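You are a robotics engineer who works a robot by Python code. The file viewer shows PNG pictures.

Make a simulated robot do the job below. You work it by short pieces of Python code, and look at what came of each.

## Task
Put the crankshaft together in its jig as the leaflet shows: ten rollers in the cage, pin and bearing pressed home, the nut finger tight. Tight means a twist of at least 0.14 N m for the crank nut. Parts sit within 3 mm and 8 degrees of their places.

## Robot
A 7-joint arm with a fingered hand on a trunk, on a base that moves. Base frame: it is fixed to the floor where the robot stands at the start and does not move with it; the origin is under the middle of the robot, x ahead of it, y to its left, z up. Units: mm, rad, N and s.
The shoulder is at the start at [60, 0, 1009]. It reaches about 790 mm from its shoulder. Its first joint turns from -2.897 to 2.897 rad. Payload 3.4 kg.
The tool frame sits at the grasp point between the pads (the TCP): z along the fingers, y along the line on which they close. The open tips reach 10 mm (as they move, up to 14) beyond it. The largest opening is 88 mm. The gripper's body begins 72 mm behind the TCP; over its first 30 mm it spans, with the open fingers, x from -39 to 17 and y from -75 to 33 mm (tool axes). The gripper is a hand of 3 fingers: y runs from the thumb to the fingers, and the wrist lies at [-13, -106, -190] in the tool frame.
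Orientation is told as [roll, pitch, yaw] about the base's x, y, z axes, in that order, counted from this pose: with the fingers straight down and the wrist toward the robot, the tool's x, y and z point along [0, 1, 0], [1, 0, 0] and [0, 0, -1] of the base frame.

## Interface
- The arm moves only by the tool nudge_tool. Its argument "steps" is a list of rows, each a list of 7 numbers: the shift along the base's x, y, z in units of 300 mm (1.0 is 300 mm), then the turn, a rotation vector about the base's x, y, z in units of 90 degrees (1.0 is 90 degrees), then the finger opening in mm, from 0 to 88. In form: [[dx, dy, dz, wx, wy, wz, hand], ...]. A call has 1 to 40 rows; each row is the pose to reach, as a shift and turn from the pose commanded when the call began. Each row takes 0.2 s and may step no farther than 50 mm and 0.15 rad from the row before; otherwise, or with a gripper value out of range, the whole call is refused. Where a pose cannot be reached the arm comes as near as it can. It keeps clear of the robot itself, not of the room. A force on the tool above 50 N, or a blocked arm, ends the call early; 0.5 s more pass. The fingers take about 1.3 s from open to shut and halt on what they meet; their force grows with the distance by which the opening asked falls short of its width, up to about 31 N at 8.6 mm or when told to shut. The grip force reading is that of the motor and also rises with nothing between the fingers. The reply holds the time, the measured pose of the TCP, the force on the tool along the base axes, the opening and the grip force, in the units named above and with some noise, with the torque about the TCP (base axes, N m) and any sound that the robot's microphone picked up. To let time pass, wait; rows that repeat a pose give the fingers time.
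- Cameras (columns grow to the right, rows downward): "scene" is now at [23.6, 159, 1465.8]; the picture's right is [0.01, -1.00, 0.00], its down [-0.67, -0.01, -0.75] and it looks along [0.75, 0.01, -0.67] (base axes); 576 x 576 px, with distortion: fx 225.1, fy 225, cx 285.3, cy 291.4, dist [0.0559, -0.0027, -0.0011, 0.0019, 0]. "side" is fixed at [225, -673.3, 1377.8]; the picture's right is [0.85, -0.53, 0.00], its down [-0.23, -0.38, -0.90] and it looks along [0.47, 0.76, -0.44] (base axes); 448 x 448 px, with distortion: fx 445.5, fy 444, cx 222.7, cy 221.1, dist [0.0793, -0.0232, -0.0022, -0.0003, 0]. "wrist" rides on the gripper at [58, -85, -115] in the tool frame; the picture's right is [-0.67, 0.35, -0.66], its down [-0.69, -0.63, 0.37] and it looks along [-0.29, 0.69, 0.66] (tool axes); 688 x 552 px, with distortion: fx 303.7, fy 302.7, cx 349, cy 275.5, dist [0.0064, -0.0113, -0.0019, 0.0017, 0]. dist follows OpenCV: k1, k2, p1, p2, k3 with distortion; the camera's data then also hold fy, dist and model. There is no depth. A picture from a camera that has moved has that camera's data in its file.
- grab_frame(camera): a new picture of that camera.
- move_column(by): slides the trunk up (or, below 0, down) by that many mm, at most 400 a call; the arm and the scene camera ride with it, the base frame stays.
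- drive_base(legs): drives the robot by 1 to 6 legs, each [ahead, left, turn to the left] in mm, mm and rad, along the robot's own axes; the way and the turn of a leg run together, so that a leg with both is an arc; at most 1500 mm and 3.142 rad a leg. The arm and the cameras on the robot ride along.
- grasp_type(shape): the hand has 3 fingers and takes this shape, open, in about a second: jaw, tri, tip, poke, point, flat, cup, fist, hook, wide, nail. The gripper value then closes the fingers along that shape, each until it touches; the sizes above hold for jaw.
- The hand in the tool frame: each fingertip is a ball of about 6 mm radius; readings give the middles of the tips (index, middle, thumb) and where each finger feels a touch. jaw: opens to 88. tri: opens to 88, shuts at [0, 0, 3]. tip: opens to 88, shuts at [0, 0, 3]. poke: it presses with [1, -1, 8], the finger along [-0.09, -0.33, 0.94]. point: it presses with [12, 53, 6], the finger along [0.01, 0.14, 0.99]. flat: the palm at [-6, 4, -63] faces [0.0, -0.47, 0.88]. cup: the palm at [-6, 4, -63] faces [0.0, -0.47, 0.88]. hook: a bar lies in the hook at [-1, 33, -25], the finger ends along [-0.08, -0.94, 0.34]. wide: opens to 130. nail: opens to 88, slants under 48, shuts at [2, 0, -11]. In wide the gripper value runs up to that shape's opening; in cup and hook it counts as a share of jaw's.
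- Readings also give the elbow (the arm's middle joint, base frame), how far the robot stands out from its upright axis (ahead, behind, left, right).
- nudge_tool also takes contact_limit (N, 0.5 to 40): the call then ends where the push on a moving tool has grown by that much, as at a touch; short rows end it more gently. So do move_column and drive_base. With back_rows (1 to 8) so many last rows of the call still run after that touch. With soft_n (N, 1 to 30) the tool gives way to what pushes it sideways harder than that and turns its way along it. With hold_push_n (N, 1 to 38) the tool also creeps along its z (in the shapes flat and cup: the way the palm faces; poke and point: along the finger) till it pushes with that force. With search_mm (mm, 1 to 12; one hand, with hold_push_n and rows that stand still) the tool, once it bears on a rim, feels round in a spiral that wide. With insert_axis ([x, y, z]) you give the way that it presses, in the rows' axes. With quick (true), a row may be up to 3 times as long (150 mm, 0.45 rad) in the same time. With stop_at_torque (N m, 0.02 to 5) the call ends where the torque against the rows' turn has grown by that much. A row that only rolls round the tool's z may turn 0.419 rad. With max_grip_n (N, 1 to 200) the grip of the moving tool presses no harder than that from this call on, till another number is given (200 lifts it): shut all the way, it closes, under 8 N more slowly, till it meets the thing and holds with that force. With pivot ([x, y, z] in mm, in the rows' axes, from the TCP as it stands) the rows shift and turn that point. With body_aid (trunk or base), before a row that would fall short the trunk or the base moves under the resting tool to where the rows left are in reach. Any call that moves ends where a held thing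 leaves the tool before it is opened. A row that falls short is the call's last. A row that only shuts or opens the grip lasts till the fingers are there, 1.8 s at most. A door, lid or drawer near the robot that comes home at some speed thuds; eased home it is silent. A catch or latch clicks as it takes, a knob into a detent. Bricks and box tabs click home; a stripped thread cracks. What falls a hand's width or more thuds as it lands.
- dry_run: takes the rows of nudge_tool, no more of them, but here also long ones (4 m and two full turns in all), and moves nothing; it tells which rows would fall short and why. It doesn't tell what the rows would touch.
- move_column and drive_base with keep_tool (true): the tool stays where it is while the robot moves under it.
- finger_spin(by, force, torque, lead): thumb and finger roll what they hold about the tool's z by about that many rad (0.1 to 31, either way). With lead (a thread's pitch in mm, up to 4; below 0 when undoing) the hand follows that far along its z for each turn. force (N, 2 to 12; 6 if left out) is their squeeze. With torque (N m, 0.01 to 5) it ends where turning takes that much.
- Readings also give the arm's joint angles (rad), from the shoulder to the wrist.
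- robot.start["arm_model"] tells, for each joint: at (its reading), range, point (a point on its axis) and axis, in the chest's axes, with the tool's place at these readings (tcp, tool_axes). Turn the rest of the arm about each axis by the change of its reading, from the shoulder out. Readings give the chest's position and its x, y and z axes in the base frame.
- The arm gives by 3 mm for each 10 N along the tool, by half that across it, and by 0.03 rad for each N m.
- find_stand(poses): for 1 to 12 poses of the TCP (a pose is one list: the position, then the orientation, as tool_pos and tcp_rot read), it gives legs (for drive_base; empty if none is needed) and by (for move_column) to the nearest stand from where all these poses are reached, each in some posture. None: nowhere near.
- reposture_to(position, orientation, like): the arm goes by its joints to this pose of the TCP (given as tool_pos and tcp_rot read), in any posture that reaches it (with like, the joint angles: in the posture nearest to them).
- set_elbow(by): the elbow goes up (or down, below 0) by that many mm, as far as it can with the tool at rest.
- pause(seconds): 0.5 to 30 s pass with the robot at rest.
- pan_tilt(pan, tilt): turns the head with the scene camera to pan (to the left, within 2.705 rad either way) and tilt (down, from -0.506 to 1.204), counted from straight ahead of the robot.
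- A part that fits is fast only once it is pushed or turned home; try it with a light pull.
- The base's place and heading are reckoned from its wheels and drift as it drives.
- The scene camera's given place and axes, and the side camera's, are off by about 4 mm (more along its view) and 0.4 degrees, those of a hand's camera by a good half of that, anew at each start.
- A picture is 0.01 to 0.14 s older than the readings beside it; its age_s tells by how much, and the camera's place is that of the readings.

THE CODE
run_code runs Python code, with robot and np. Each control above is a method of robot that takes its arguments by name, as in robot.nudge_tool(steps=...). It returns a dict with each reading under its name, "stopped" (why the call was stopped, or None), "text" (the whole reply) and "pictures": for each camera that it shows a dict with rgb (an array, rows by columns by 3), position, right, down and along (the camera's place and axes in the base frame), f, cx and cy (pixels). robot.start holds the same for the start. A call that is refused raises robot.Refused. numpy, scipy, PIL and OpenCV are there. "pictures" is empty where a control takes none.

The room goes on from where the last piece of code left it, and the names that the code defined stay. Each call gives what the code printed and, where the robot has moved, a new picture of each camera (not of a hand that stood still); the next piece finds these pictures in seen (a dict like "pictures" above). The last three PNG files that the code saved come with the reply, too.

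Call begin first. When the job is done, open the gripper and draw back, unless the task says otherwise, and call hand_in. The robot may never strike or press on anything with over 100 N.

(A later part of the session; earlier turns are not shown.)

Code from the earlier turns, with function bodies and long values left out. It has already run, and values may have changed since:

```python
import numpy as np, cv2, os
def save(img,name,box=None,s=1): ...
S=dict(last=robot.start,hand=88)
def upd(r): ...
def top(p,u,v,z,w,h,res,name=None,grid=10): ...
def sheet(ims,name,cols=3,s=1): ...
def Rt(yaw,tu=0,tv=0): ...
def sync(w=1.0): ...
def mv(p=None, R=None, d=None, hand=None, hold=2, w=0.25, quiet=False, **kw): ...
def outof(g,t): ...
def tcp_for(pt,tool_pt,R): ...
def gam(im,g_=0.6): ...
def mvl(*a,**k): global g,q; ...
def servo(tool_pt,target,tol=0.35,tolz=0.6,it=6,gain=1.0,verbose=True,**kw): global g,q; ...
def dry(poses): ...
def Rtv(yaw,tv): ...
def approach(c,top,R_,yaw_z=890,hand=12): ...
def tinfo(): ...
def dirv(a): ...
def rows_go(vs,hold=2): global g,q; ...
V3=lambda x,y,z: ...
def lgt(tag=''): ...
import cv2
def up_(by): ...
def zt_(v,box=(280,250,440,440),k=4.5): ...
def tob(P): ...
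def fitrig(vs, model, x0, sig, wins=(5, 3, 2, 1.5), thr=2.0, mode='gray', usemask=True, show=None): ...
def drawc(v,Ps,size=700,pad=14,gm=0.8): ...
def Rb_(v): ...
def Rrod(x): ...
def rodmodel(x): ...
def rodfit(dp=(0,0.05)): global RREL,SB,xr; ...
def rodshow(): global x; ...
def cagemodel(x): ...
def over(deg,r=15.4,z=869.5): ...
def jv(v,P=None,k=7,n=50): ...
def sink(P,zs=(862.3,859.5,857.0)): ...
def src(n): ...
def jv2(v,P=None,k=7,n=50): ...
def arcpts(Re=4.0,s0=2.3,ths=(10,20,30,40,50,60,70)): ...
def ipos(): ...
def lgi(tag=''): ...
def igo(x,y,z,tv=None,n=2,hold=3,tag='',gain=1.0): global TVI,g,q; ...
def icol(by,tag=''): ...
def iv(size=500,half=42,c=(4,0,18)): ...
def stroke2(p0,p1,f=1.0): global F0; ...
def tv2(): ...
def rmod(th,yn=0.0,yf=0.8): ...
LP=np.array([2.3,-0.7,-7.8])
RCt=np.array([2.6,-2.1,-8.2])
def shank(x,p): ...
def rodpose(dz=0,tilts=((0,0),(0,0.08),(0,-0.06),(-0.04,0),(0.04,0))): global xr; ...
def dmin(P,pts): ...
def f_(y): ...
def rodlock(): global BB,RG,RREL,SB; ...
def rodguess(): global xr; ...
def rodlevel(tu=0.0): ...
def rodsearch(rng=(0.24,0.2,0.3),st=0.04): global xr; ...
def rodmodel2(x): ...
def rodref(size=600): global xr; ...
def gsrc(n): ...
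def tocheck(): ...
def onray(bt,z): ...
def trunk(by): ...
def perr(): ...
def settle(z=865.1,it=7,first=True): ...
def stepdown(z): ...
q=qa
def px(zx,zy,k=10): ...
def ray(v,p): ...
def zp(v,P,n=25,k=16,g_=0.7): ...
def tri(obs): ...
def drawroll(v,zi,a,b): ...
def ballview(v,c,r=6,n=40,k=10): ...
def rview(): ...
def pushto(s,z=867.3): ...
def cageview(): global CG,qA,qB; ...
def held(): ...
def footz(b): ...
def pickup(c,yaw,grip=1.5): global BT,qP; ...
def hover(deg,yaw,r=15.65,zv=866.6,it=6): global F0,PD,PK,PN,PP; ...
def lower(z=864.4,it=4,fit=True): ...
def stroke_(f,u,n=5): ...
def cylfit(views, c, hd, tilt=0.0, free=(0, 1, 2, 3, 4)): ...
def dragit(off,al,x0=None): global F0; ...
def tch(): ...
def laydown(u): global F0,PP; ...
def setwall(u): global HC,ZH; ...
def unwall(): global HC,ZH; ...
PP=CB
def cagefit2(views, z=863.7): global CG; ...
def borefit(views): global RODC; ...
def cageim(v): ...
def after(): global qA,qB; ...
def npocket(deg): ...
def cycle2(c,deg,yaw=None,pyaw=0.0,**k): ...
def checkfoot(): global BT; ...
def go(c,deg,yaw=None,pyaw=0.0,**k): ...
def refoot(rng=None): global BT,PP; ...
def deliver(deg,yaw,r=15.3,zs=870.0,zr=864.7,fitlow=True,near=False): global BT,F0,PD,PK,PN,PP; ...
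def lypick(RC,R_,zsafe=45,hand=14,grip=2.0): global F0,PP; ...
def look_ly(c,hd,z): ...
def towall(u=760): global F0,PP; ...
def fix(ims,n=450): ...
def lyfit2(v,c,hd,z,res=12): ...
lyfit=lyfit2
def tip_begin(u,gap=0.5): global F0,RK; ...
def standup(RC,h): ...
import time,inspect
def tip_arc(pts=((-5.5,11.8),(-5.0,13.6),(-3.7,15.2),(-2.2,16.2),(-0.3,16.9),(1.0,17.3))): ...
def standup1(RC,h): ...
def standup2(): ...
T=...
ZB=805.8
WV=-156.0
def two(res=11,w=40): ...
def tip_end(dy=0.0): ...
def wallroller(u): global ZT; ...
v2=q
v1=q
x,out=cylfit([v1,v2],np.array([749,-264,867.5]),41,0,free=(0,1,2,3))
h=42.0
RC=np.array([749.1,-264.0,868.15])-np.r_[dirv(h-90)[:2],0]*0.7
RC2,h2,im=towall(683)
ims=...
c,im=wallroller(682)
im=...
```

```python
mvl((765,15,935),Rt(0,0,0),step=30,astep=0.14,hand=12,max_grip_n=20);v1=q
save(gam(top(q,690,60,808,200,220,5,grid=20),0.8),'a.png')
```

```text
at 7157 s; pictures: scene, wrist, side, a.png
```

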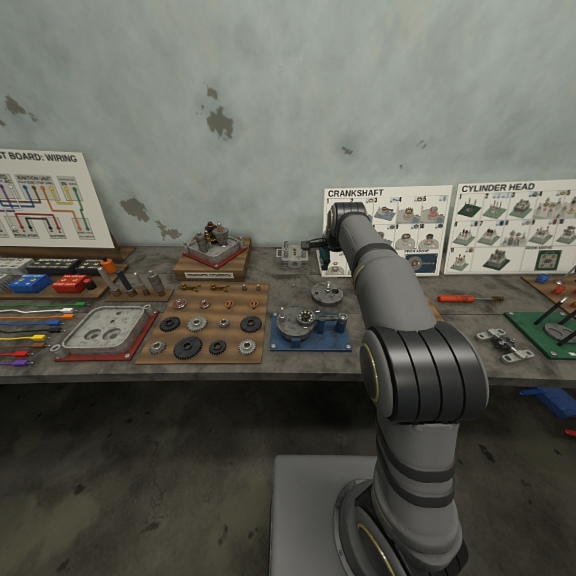

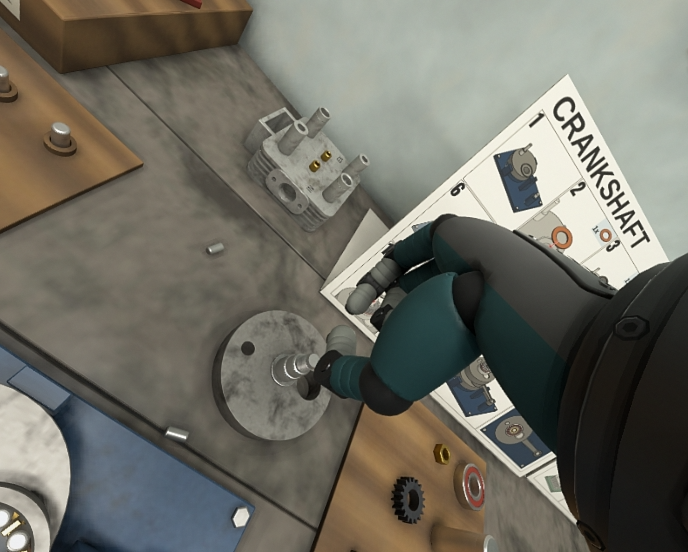

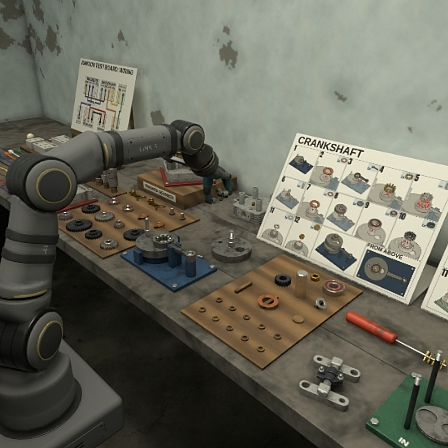

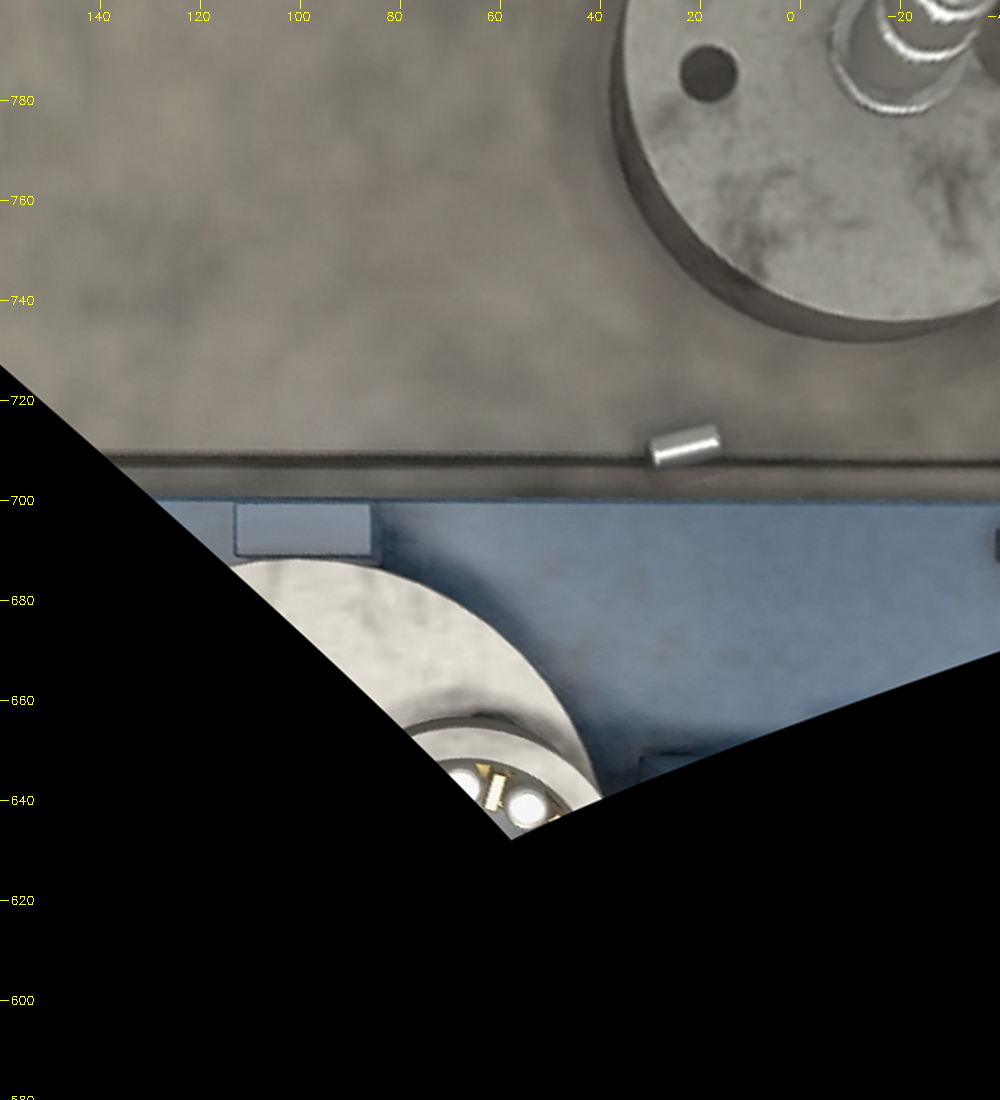

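```python
def onz(v,p,z):
    C,d=ray(v,np.array(p,float));return C+d*(z-C[2])/d[2]
a,b=onz(v1,(208,250),803.65),onz(v1,(222,246),803.65);c0=(a+b)/2;hd=np.degrees(np.arctan2(*(b-a)[1::-1]));print(c0,hd)
mvl((min(c0[0]+40,850),c0[1]-45,900),step=40);RC,h,im=lyfit(q,c0,hd,803.65);RC,h,im=lyfit(q,RC,h,803.65);save(im,'a.png');print(q['sig'])
```

```text
[839.81  94.27 803.65] -22.102792874096824
lying [834.4   96.31] head -24.1
lying [834.39  96.3 ] head -24.1
0.12499311589352209
at 7159 s; pictures: scene, wrist, side, a.png
```

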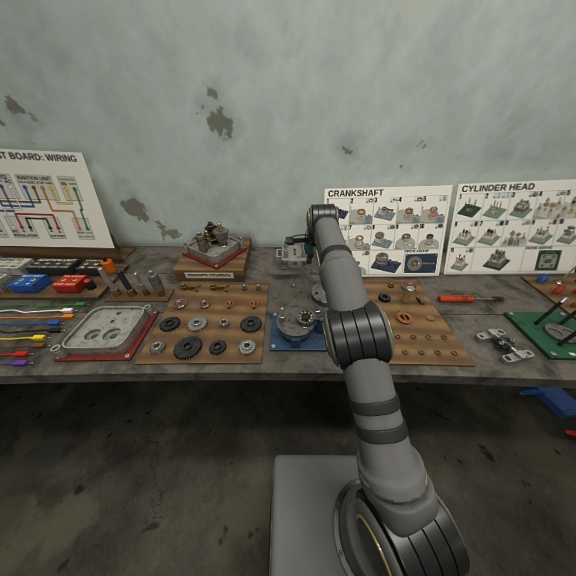

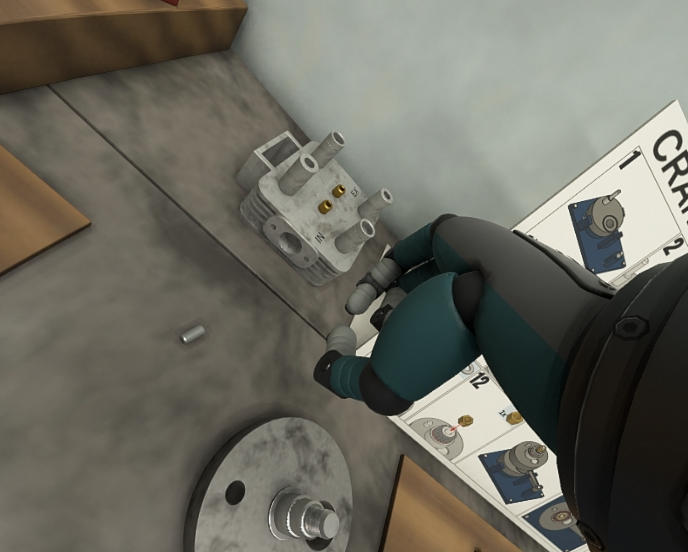

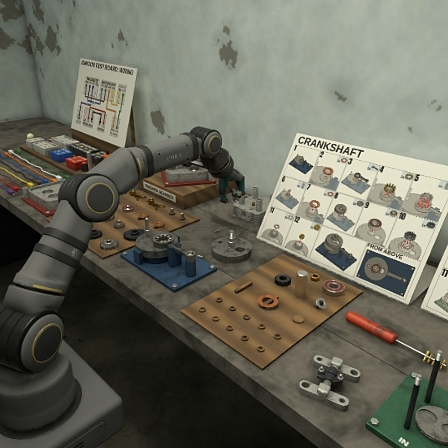

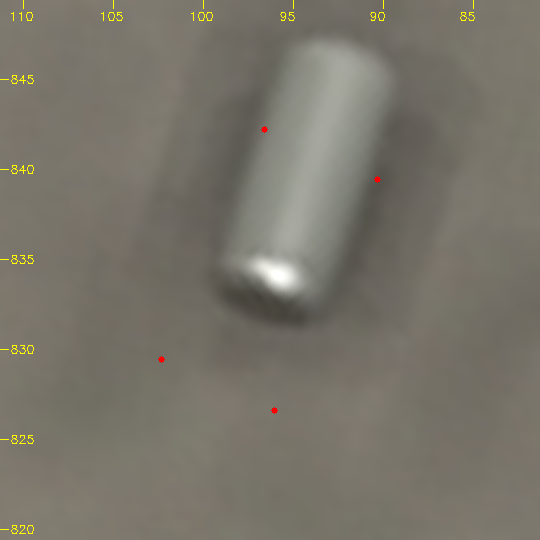

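```python
x,out=cylfit([v1,q],np.array([839.5,94.3,803.65]),-15,0,free=(0,1,3));RC=x[:3].copy();h=np.degrees(x[3])
assert np.hypot(*(RC[:2]-[839.5,94.3]))<1.5 and abs(h+15)<7
R_=Rtv(np.radians(h+90),-0.04);print(dry([(tcp_for(RC+[0,0,45],LP,R_),R_),(tcp_for(RC,LP,R_),R_)]))
mvl((815,90,900),R_,step=30,astep=0.14,hold=0)
ims=lypick(RC,R_,hand=15);tinfo()
mvl(d=(-60,0,90),step=20,hold=0)
RC2,h2,im=towall(683);sheet([cv2.resize(np.array(i),(450,450)) for i in out[-1:]+ims+[im]],'a.png',4);print(RC2,h2,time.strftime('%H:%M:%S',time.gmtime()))
if abs(h2-90)<6.9 and -12.5<RC2[1]-WV<-7:
    ims=standup1(RC2,h2);sheet([cv2.resize(np.array(i),(440,440)) for i in ims[-2:]+two()],'b.png',4);print(q['sig'],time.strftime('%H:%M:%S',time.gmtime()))
```

```text
cyl [840.7   94.   803.65] [-18.4   0. ] 1.03
would fall short: row 1 (row 1: the arm is stretched; short by 8.0 mm and 0.14 rad; another posture of the arm reaches the last pose; with body_aid the robot looks for a place from which the rows are in reach)
fingertips at the last pose, as now bent (base frame): [[800.0, 291.0, 806.0], [808.0, 274.0, 835.0], [798.0, 267.0, 806.0]]
None
at [816.76  87.79 898.88] cmd [816.63  88.02 899.17] t 7161.0 gap 11.0 grip 0.1 tips [[1.3, 12.7, -10.7], [-7.1, -3.1, -40.1], [2.3, -11.7, -12.3]] touch None F [0.5, 0.5, -0.7] T [0.0, 0.03, 0.01] stop None
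at [820.63  89.5  879.15] cmd [821.5   89.98 879.01] t 7161.6 gap 14.7 grip 0.1 tips [[2.3, 13.5, -10.0], [-7.1, -3.1, -40.1], [2.4, -14.0, -12.1]] touch None F [-0.3, 0.2, 0.2] T [0.0, -0.02, 0.03] stop None
loc in 24/39 sig 0.23 d [ 0.63 -1.15  0.3 ]
loc in 16/33 sig 0.44 d [ 1.21 -0.7   0.16]
loc in 22/34 sig 0.43 d [ 1.07 -0.71  0.26]
err [ 0.07 -0.05 -0.48] F [-0.2 -0.   0.1] sig 0.43
loc in 20/36 sig 0.31 d [ 0.55 -0.21 -0.76]
  t 7168.3 gap 2.3 grip 1.8 tips [ 3.7  5.6 -9.8] [  1.3  -8.4 -12.1] touch [[1.4, 2.1, -6.5], None, [1.3, -3.8, -8.2]] F [0.02, 0.12, 0.39] 
loc in 20/37 sig 0.26 d [-0.44 -0.73 -0.82]
  t 7169.3 gap 1.9 grip 2.2 tips [ 3.7  5.6 -9.8] [  1.3  -8.4 -12.1] touch [[0.8, 1.7, -7.5], None, [0.9, -3.4, -7.8]] F [0.6, -0.8, -1.0] 
lay [-0.53 -0.19  1.09] [0.1 0.2 1.5]
lying [ 684.16 -164.85] head 92.2
lying [ 684.16 -164.84] head 92.2
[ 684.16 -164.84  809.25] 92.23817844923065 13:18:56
down thumb x -10.9 y -0.2 z 6.6 | Fx -0.7 Fy 0.1 Fz -0.3   
touch thumb x -7.1 y 0.5 z 6.1 | Fx -1.3 Fy -0.3 Fz -0.0 touch dx 4.2 dy -0.3 dz -1.9  
push thumb x -6.3 y -0.2 z 6.1 | Fx -1.6 Fy 0.0 Fz 0.5 touch dx 4.1 dy 0.4 dz -1.4  
push thumb x -5.5 y 0.0 z 5.6 | Fx -1.9 Fy -0.2 Fz 1.9 touch dx 1.6 dy 2.4 dz -3.8  
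push thumb x -4.8 y 0.4 z 5.8 | Fx -2.3 Fy -0.1 Fz 0.8 touch dx 2.0 dy 0.7 dz -2.7  
 thumb x -4.4 y -0.1 z 6.3 | Fx -3.0 Fy -0.0 Fz 0.2 touch dx 2.4 dy -0.3 dz -0.9  
 thumb x -4.3 y -0.0 z 9.5 | Fx -1.8 Fy -0.0 Fz 0.4 touch dx 1.8 dy -0.0 dz -0.9  
p -5.5 11.8 thumb x -4.4 y -0.4 z 12.0 | Fx -1.6 Fy -0.3 Fz 0.6 touch dx 3.2 dy -0.2 dz -1.8  
p -5.0 13.6 thumb x -5.0 y 0.1 z 13.4 | Fx 0.1 Fy 0.1 Fz -0.1   
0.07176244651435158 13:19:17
at 7195 s; pictures: scene, wrist, side, a.png, b.png
```

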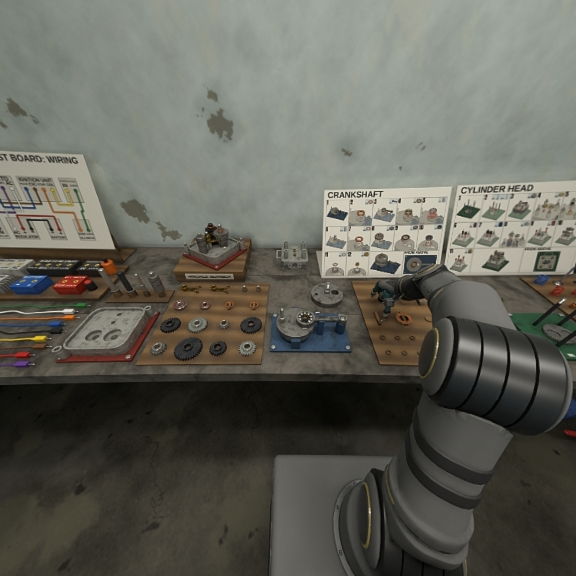

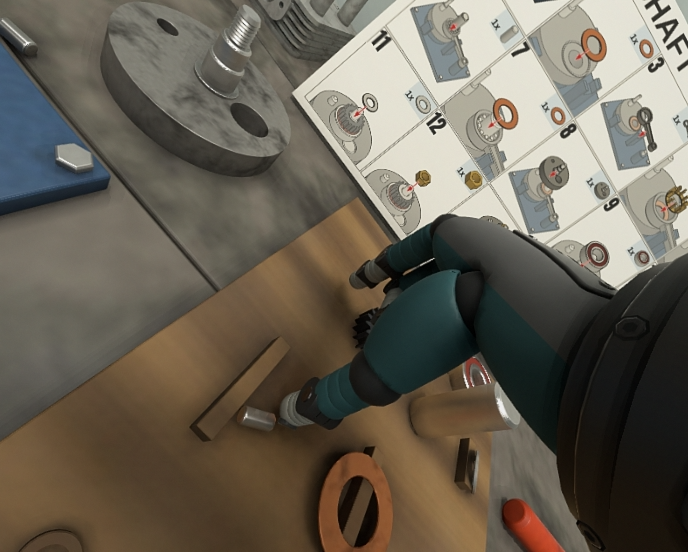

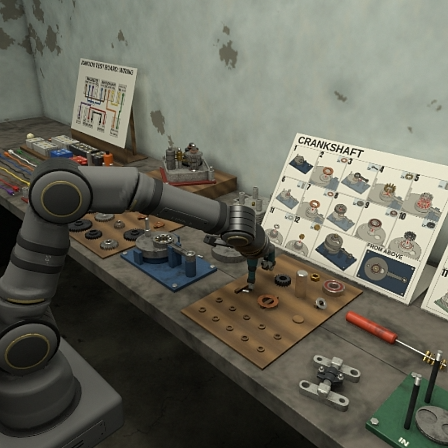

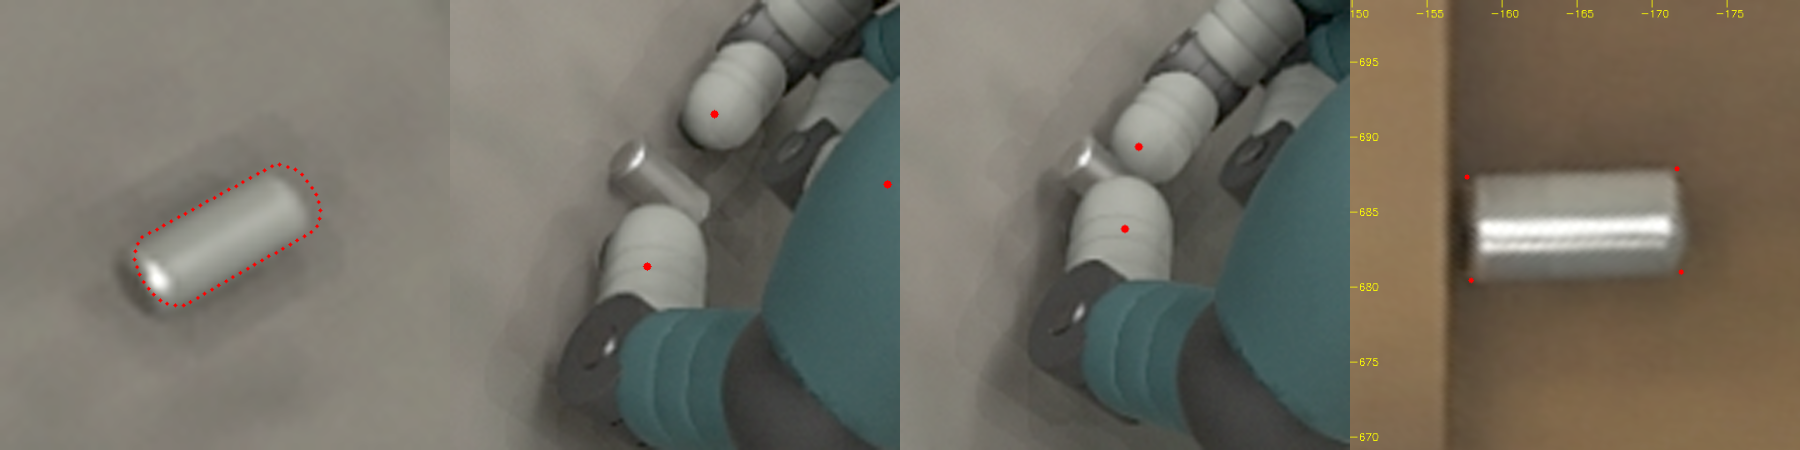

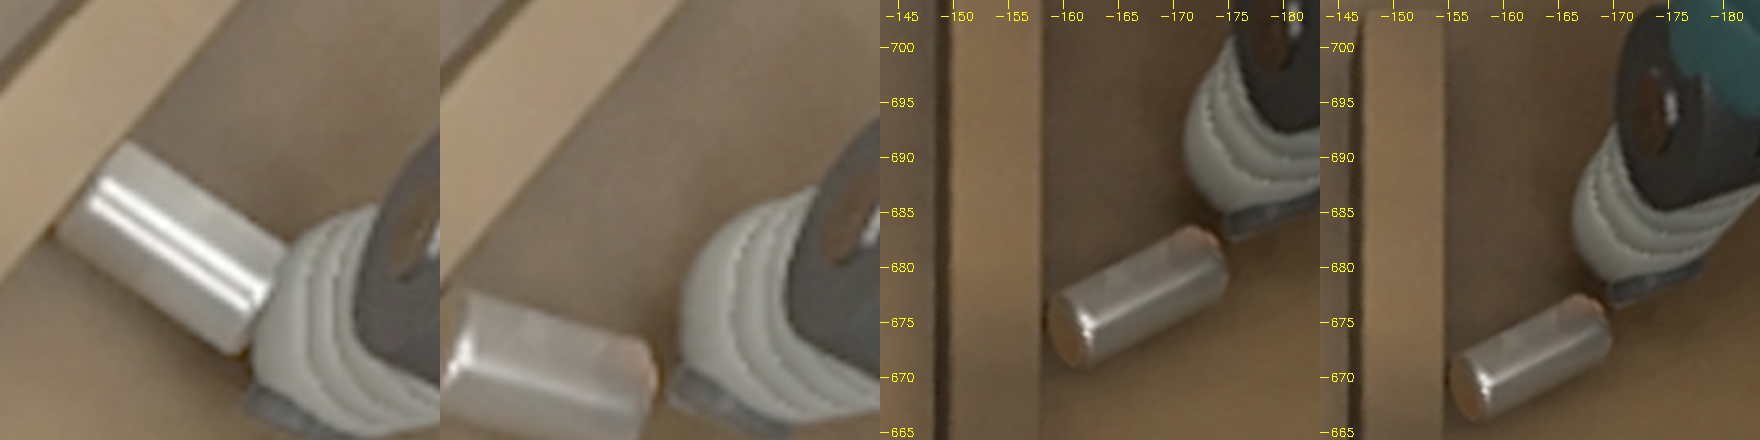

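```python
unwall();mvl(d=(0,0,55),step=25,hold=0,max_grip_n=20);r=upd(robot.grasp_type(shape='nail'));S['hand']=88;sync()
mvl((740,-205,890),Rt(0,0,0),hand=16,step=35,astep=0.14);RC,h,im0=lyfit(q,np.array([675.5,-165.3,809.25]),115,809.25);RC,h,im0=lyfit(q,RC,h,809.25)
assert np.hypot(RC[0]-675.5,RC[1]+165.3)<3
ims=lypick(RC+[0,-0.5,0],Rtv(np.radians(8),-0.04),hand=15,zsafe=25);tinfo()
mvl(d=(0,-3,5),hold=0);PP=RCt;R_=Rt(0,0,-0.03);T=np.array([683,WV-9.4,ZB+3.45])
mvl(tcp_for(T+[0,-1,8],PP,R_),R_,step=8,hold=1);mvl(d=T+[0,0,3.5]-outof(q,PP),step=4);mvl(d=T+[0,0,1.0]-outof(q,PP),step=1.5)
mv(hand=13,hold=3,max_grip_n=20,quiet=True);mv(d=(0,-2,22),step=7,hold=0,quiet=True);mvl((683+65,WV-50,885),step=30)
RC2,h2,im=lyfit(q,T+[0,1,0],90,T[2]);RC2,h2,im=lyfit(q,RC2,h2,T[2])
sheet([cv2.resize(np.array(i),(450,450)) for i in [im0]+ims+[im]],'a.png',4);print(RC2,h2,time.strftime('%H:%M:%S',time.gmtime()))
if abs(h2-90)<6.9 and -12.5<RC2[1]-WV<-7:
    ims=standup1(RC2+[-0.4,0,0],h2);sheet([cv2.resize(np.array(i),(440,440)) for i in ims[-2:]+two()],'b.png',4);print(q['sig'],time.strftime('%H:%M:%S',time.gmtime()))
```

```text
lying [ 676.18 -165.7 ] head 115.0
lying [ 676.18 -165.69] head 116.0
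err [-0.43  0.38  0.27] F [-0.7 -0.6  0. ] sig 0.21
  t 7205.6 gap 4.3 grip 2.3 tips [  3.7   7.3 -10.8] [  1.9  -8.4 -12.3] touch [[2.9, 2.5, -8.7], None, [2.7, -4.1, -9.4]] F [-0.02, 0.05, 0.43] 
Traceback (most recent call last):
  File "code732", line 4, in <module>
    ims=lypick(RC+[0,-0.5,0],Rtv(np.radians(8),-0.04),hand=15,zsafe=25);tinfo()
  File "code698", line 7, in lypick
    if not held(): raise RuntimeError('not held')
                   ^^^^^^^^^^^^^^^^^^^^^^^^^^^^^^
RuntimeError: not held
at 7207 s; pictures: scene, wrist, side
```

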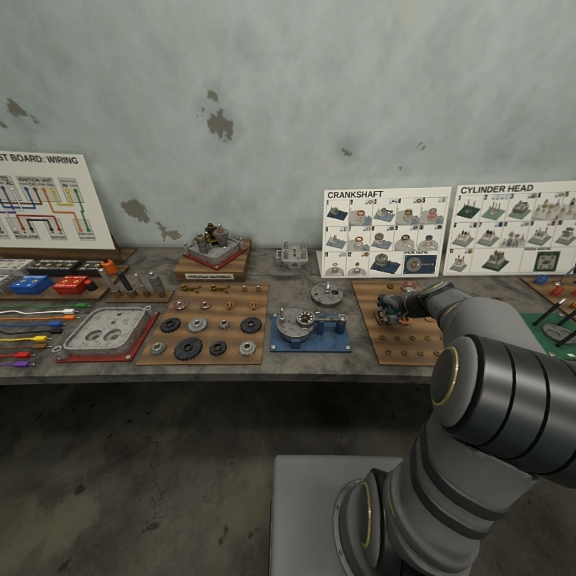

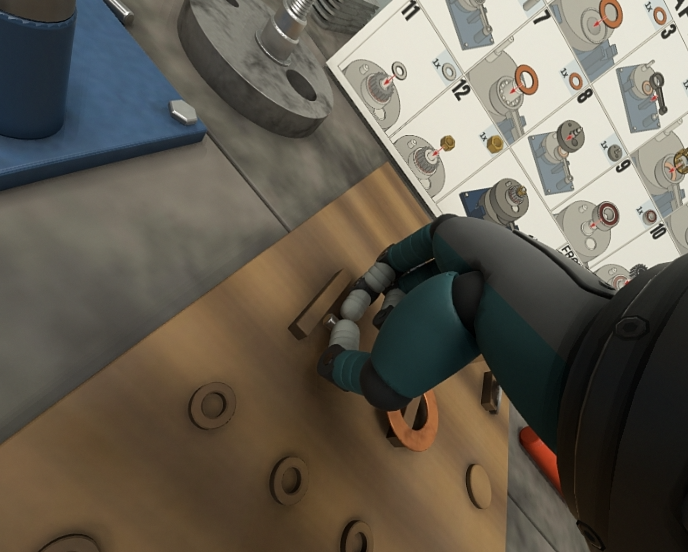

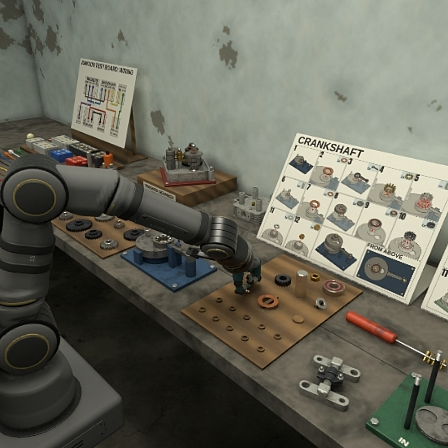

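```python
im0=zt_(q,(280,270,410,400),3.5);tinfo()
PP=RCt;R_=Rt(np.radians(-3),0,-0.03);T=np.array([681,WV-9.6,ZB+3.45])
mvl(tcp_for(T+[0,-0.5,4],PP,R_),R_,step=4,hold=1);mvl(d=T+[0,0,1.0]-outof(q,PP),step=1.5);im1=zt_(q,(280,270,410,400),3.5);tinfo()
mv(hand=13,hold=3,max_grip_n=20,quiet=True);mv(d=(0,-2,22),step=7,hold=0,quiet=True);mvl((683+65,WV-50,885),step=30)
RC2,h2,im=lyfit(q,T+[0,1,0],93,T[2]);RC2,h2,im=lyfit(q,RC2,h2,T[2])
sheet([cv2.resize(np.array(i),(450,450)) for i in [im0,im1,im]],'a.png',3); print(RC2, h2)
if abs(h2-90)<6.9 and -12.5<RC2[1]-WV<-7 and abs(RC2[0]-681)<3:
    ims=standup1(RC2+[-0.4,0,0],h2);sheet([cv2.resize(np.array(i),(440,440)) for i in ims[-2:]+two()],'b.png',4);print(q['sig'],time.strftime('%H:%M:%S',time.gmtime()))
```

```text
t 7206.6 gap 3.9 grip 1.9 tips [  3.9   6.1 -10.2] [  1.9  -8.4 -12.3] touch None F [-0.4, 0.1, -0.3] 
at [ 677.27 -167.8   809.56] cmd [ 677.1  -167.98  809.73] t 7207.4 gap 0.0 grip 2.3 tips [[2.6, 3.6, -10.3], [-7.3, -3.2, -40.7], [2.0, -5.7, -10.9]] touch None F [-0.3, 0.6, 0.2] T [-0.02, 0.0, -0.02] stop stopped in row 1: the held thing left the tool; the commanded pose is now the measured one
  t 7209.4 gap 0.0 grip 2.0 tips [  3.7   3.1 -11.1] [  2.3  -5.  -12.8] touch [[1.9, -0.6, -9.3], None, [1.2, -1.6, -7.5]] F [-0.75, 0.95, 8.77] 
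lying [ 679.47 -166.69] head 100.6
lying [ 679.47 -166.7 ] head 100.6
[ 679.47 -166.7   809.25] 100.63767835104214
at 7215 s; pictures: scene, wrist, side, a.png
```

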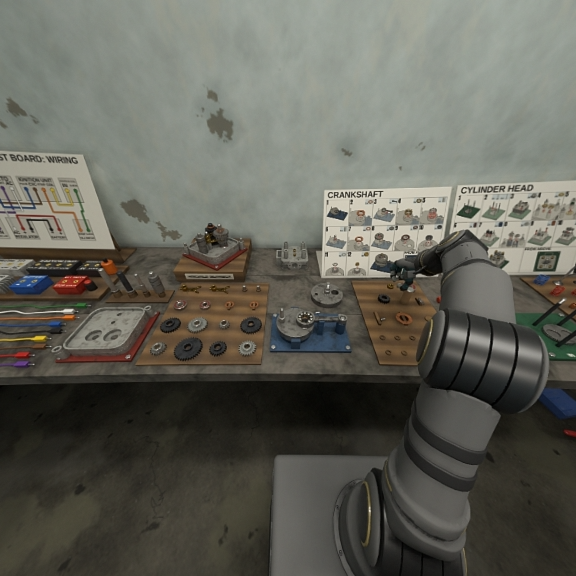

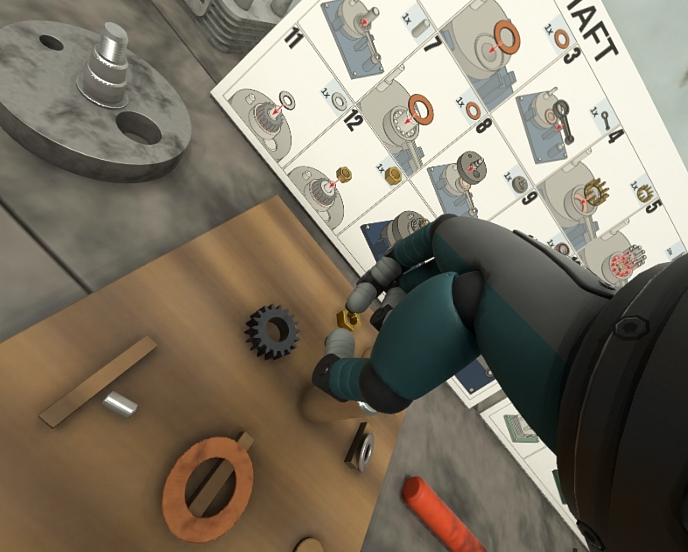

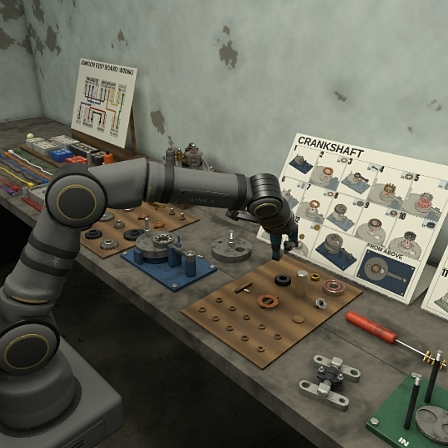

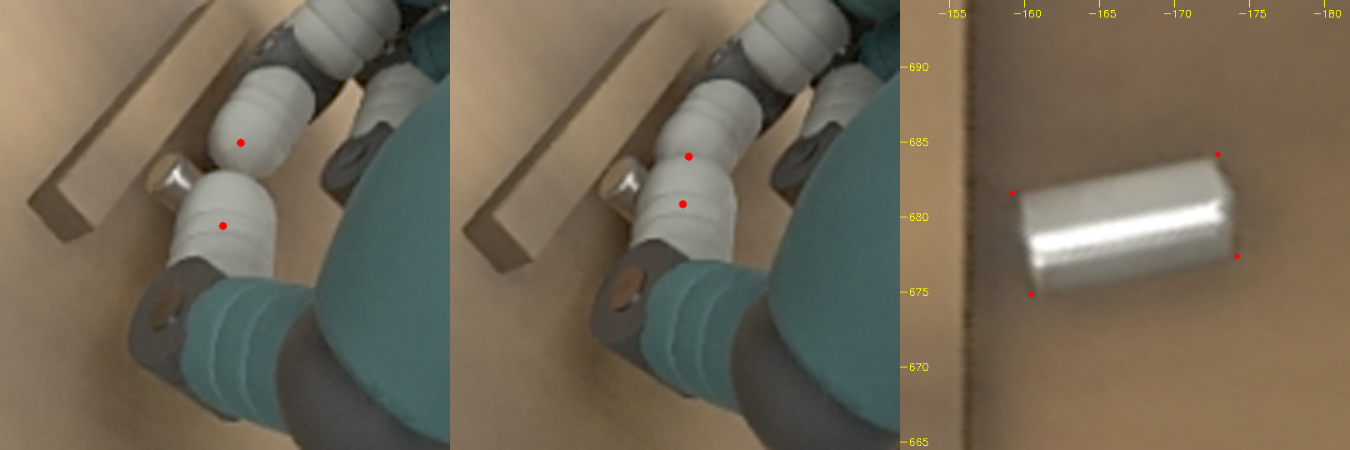

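```python
def square(RC,h,u=None):
    global PP
    PP=LP;R_=Rtv(np.radians(h-90),-0.04)
    mvl(tcp_for(RC+[0,0,14],PP,R_),R_,hand=14,max_grip_n=20,astep=0.14,step=30,hold=1);servo(PP,RC+[0,0,9],tol=0.6,tolz=1.5,it=2,verbose=False)
    mvl(d=RC+[0,0,0.6]-outof(q,PP),step=3);e=servo(PP,RC,tol=0.6,tolz=0.5,it=3,verbose=False,gain=0.85)
    mvl(hand=0,max_grip_n=2.0,hold=4);tinfo();mvl(d=(0,0,2.5),step=1.5,hold=0);tinfo()
    R_=Rtv(np.radians(-1),-0.04);T=np.array([RC[0] if u is None else u,WV-9.4,ZB+3.45]);mvl(tcp_for(T+[0,0,2.0],PP,R_),R_,step=2,astep=0.06,hold=1)
    mvl(d=T+[0,0,0.5]-outof(q,PP),step=1.5,hold=1)
    mv(hand=13,hold=3,max_grip_n=20,quiet=True);mv(d=(0,-2,22),step=7,hold=0,quiet=True);mvl((T[0]+65,WV-50,885),step=30)
    RC2,h2,im=lyfit(q,T,92,T[2]);return lyfit(q,RC2,h2,T[2])
RC2,h2,im=square(RC2,h2);save(im,'a.png');print(RC2,h2,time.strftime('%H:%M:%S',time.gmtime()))
if abs(h2-90)<6.9 and -12.5<RC2[1]-WV<-7:
    ims=standup1(RC2+[-0.3,0,0],h2);sheet([cv2.resize(np.array(i),(440,440)) for i in ims[-2:]+two()],'b.png',4);print(q['sig'],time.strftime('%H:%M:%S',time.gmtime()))
```

```text
t 7219.5 gap 1.9 grip 1.7 tips [ 2.7  5.9 -9.5] [  2.7  -9.5 -10.6] touch [[3.9, 2.2, -10.0], None, [2.7, -4.3, -9.5]] F [-0.07, 0.07, 0.55] 
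  t 7220.3 gap 1.7 grip 1.9 tips [ 2.7  5.9 -9.5] [  2.7  -9.5 -10.6] touch [[3.4, 1.7, -7.6], None, [1.9, -3.9, -9.2]] F [0.3, -0.5, -0.5] 
lying [ 680.22 -164.61] head 90.6
lying [ 680.22 -164.6 ] head 90.6
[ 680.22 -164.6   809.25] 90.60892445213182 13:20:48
down thumb x -9.6 y -0.2 z 6.6 | Fx 0.1 Fy -0.7 Fz 0.1   
touch thumb x -6.1 y 0.1 z 5.7 | Fx -1.2 Fy -0.7 Fz 0.8 touch dx 1.2 dy 2.9 dz -3.7  
push thumb x -5.2 y -0.4 z 5.6 | Fx -1.9 Fy -0.5 Fz 3.1 touch dx 0.7 dy 3.4 dz -4.4  
push thumb x -5.2 y -0.4 z 5.6 | Fx -2.3 Fy -0.4 Fz 3.1 touch dx 0.5 dy 2.4 dz -4.0  
 thumb x -5.2 y -0.1 z 6.1 | Fx -1.9 Fy -0.8 Fz -0.1 touch dx 3.6 dy 0.5 dz -1.3  
 thumb x -4.8 y 0.3 z 9.6 | Fx -2.0 Fy -0.5 Fz -0.2 touch dx 3.5 dy 0.4 dz -1.5  
p -5.5 11.8 thumb x -5.7 y -0.6 z 11.1 | Fx -1.3 Fy -0.5 Fz 0.4 touch dx 4.2 dy 1.5 dz -2.8  
p -5.0 13.6 thumb x -5.4 y -0.1 z 14.2 | Fx -0.4 Fy -0.5 Fz 0.1 touch dx 4.3 dy 0.4 dz -3.8  
p -3.7 15.2 thumb x -3.2 y -0.5 z 15.3 | Fx -0.9 Fy -0.1 Fz 0.5 touch dx 3.2 dy 1.0 dz -3.2  
p -2.2 16.2 thumb x -2.3 y 0.5 z 16.3 | Fx -0.8 Fy 0.0 Fz 1.4 touch dx 2.3 dy 1.3 dz -4.1  
p -0.3 16.9 thumb x 0.0 y 1.0 z 17.7 | Fx -0.9 Fy -0.6 Fz 1.4 touch dx 0.7 dy 0.8 dz -4.5  
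p 1.0 17.3 thumb x 0.8 y 0.5 z 17.2 | Fx -1.3 Fy -0.6 Fz 2.1 touch dx -0.2 dy 0.5 dz -4.6  
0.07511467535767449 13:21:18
at 7244 s; pictures: scene, wrist, side, a.png, b.png
```

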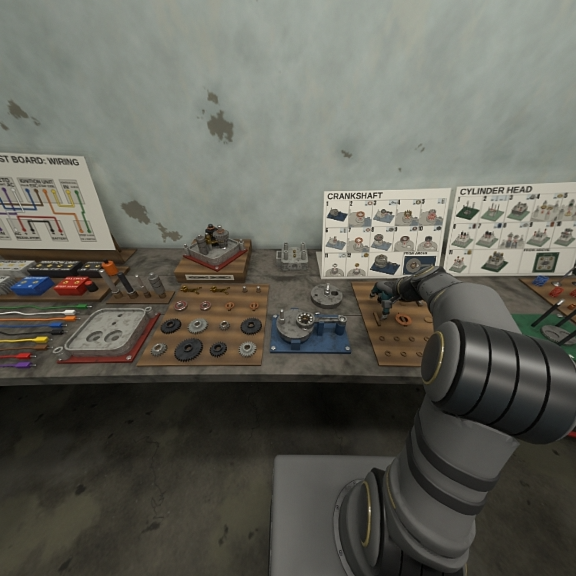

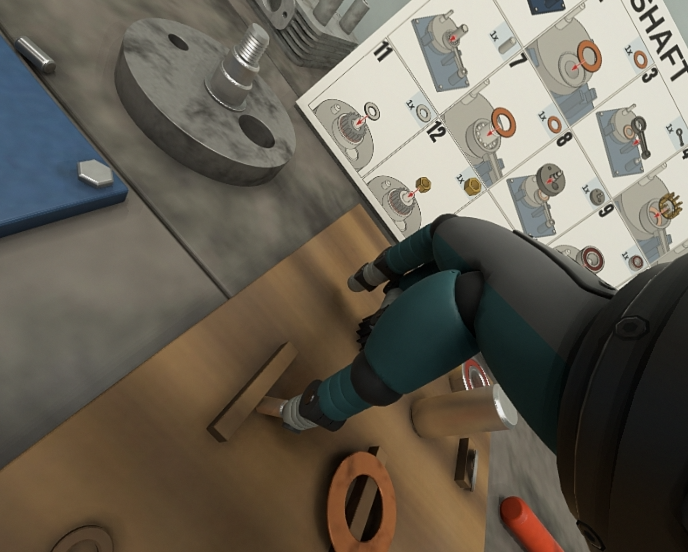

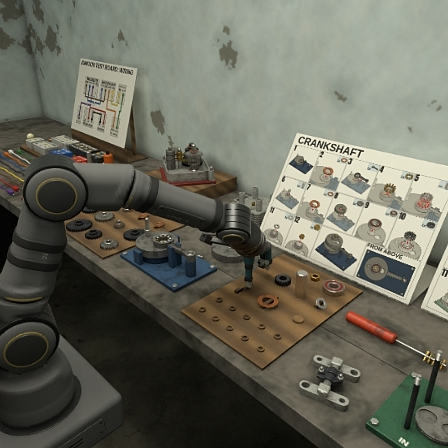

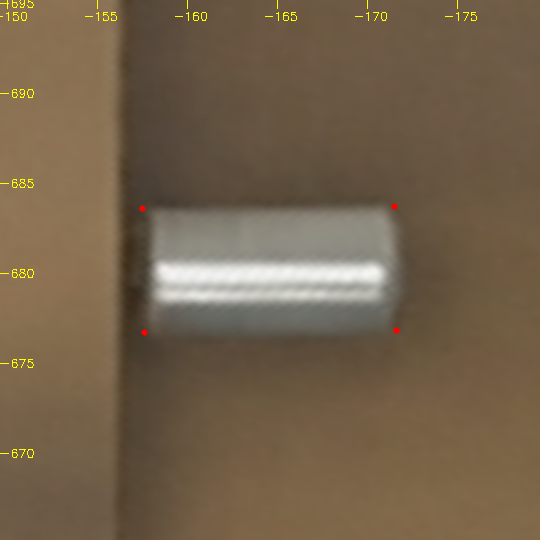

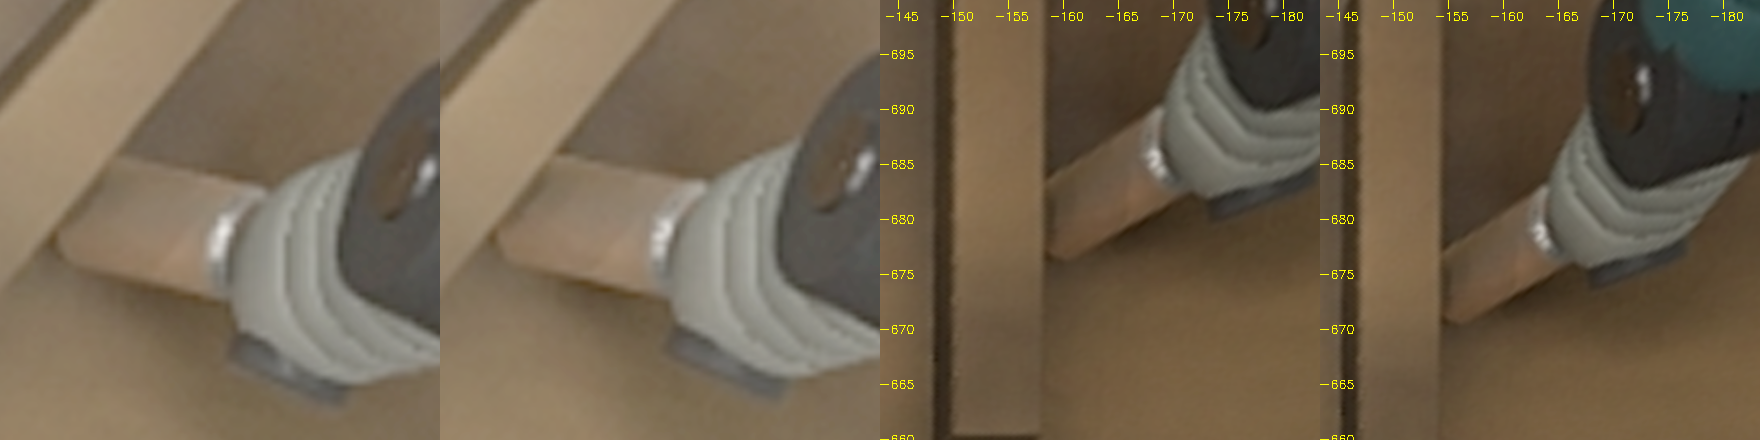

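```python
rows_go([V3(0.7,0,0.2),V3(1.4,0,0.5),V3(2.0,0,0.8)],hold=2);lgt('x');tip_end(0.0);c,im=wallroller(680);save(im,'c.png')
if abs(c[1]+160)<1.0:
    TOP3=np.array([1.9,-0.8,-7.7])
    ok=go(c,144.5,yaw=-25,pyaw=0.0,fitlow=False)
    if ok:
        im=after();save(im,'b.png')
```

```text
x thumb x 3.8 y 0.2 z 17.9 | Fx -0.7 Fy -0.5 Fz 2.0 touch dx 1.7 dy 0.8 dz -3.5  
fin thumb x 5.6 y -0.8 z 22.5 | Fx 0.1 Fy -0.1 Fz -0.1   
wall roller [ 679.31 -157.58  819.7 ] 0.0652222752071161 0.06325246972576676
at 7252 s; pictures: scene, wrist, side, c.png
```

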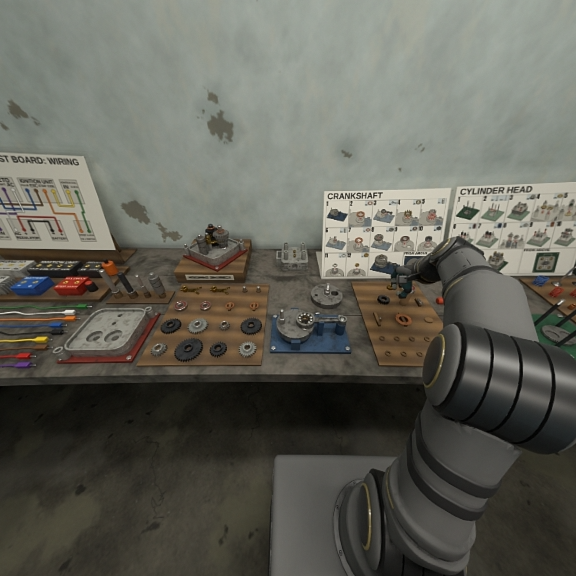

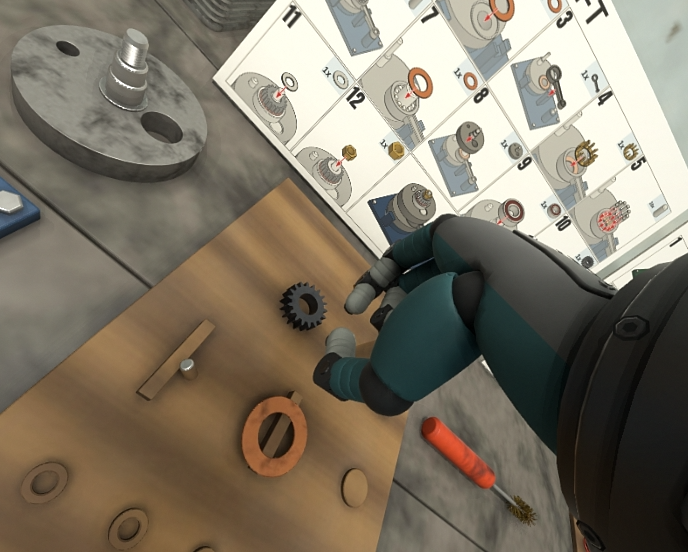

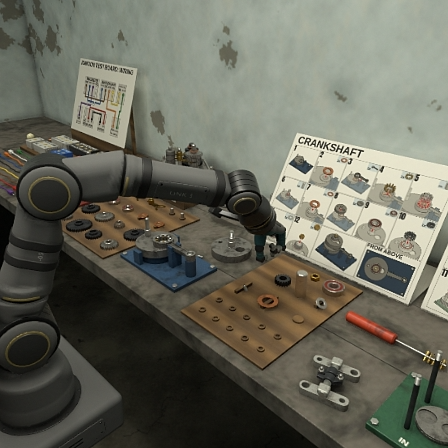

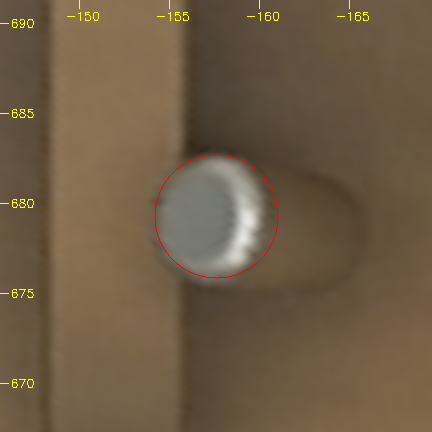

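```python
ZT=819.4;t=approach((679.3,-162.0),TOP3,Rt(np.radians(90),0,-0.02),yaw_z=850,hand=19);a=zt_(q,(280,270,410,400),3.5)
mvl(hand=0,max_grip_n=2.0,hold=5);tinfo();b=zt_(q,(280,270,410,400),3.5)
mvl(hand=13,hold=3,max_grip_n=20);mv(d=(0,0,25),step=8,hold=0,quiet=True)
WV0=WV; WV=-158; c,im=wallroller(679.3); WV=WV0; sheet([cv2.resize(np.array(i),(450,450)) for i in (a,b,im)],'a.png',3)
```

```text
loc in 25/31 sig 0.69 d [-0.55 -0.43  0.52]
loc in 12/14 sig 0.60 d [ 1.1  -1.14 -0.01]
loc in 4/7 sig 1.26 d [ 0.94 -1.14  0.52]
loc in 5/10 sig 1.31 d [1.02 0.37 1.27]
loc in 9/14 sig 0.74 d [-0.59  0.51 -0.03]
loc in 6/8 sig 0.80 d [ 0.5  -0.06 -0.29]
pick err [ 0.05  0.15 -0.28] top in tool [ 1.36 -0.65 -7.32] sig 0.80
loc in 5/9 sig 1.26 d [ 0.43 -0.31 -0.22]
  t 7262.2 gap 1.9 grip 1.8 tips [  3.2   5.6 -10.7] [  1.5 -10.3 -11.6] touch [[1.9, 1.1, -8.0], None, [1.3, -5.5, -7.2]] F [-0.01, 0.07, 0.44] 
loc in 5/8 sig 1.29 d [ 0.3  -0.29 -0.24]
wall roller [ 680.01 -165.22  819.7 ] 0.06263353022180279 0.06589055095090306
at 7269 s; pictures: scene, wrist, side, a.png
```

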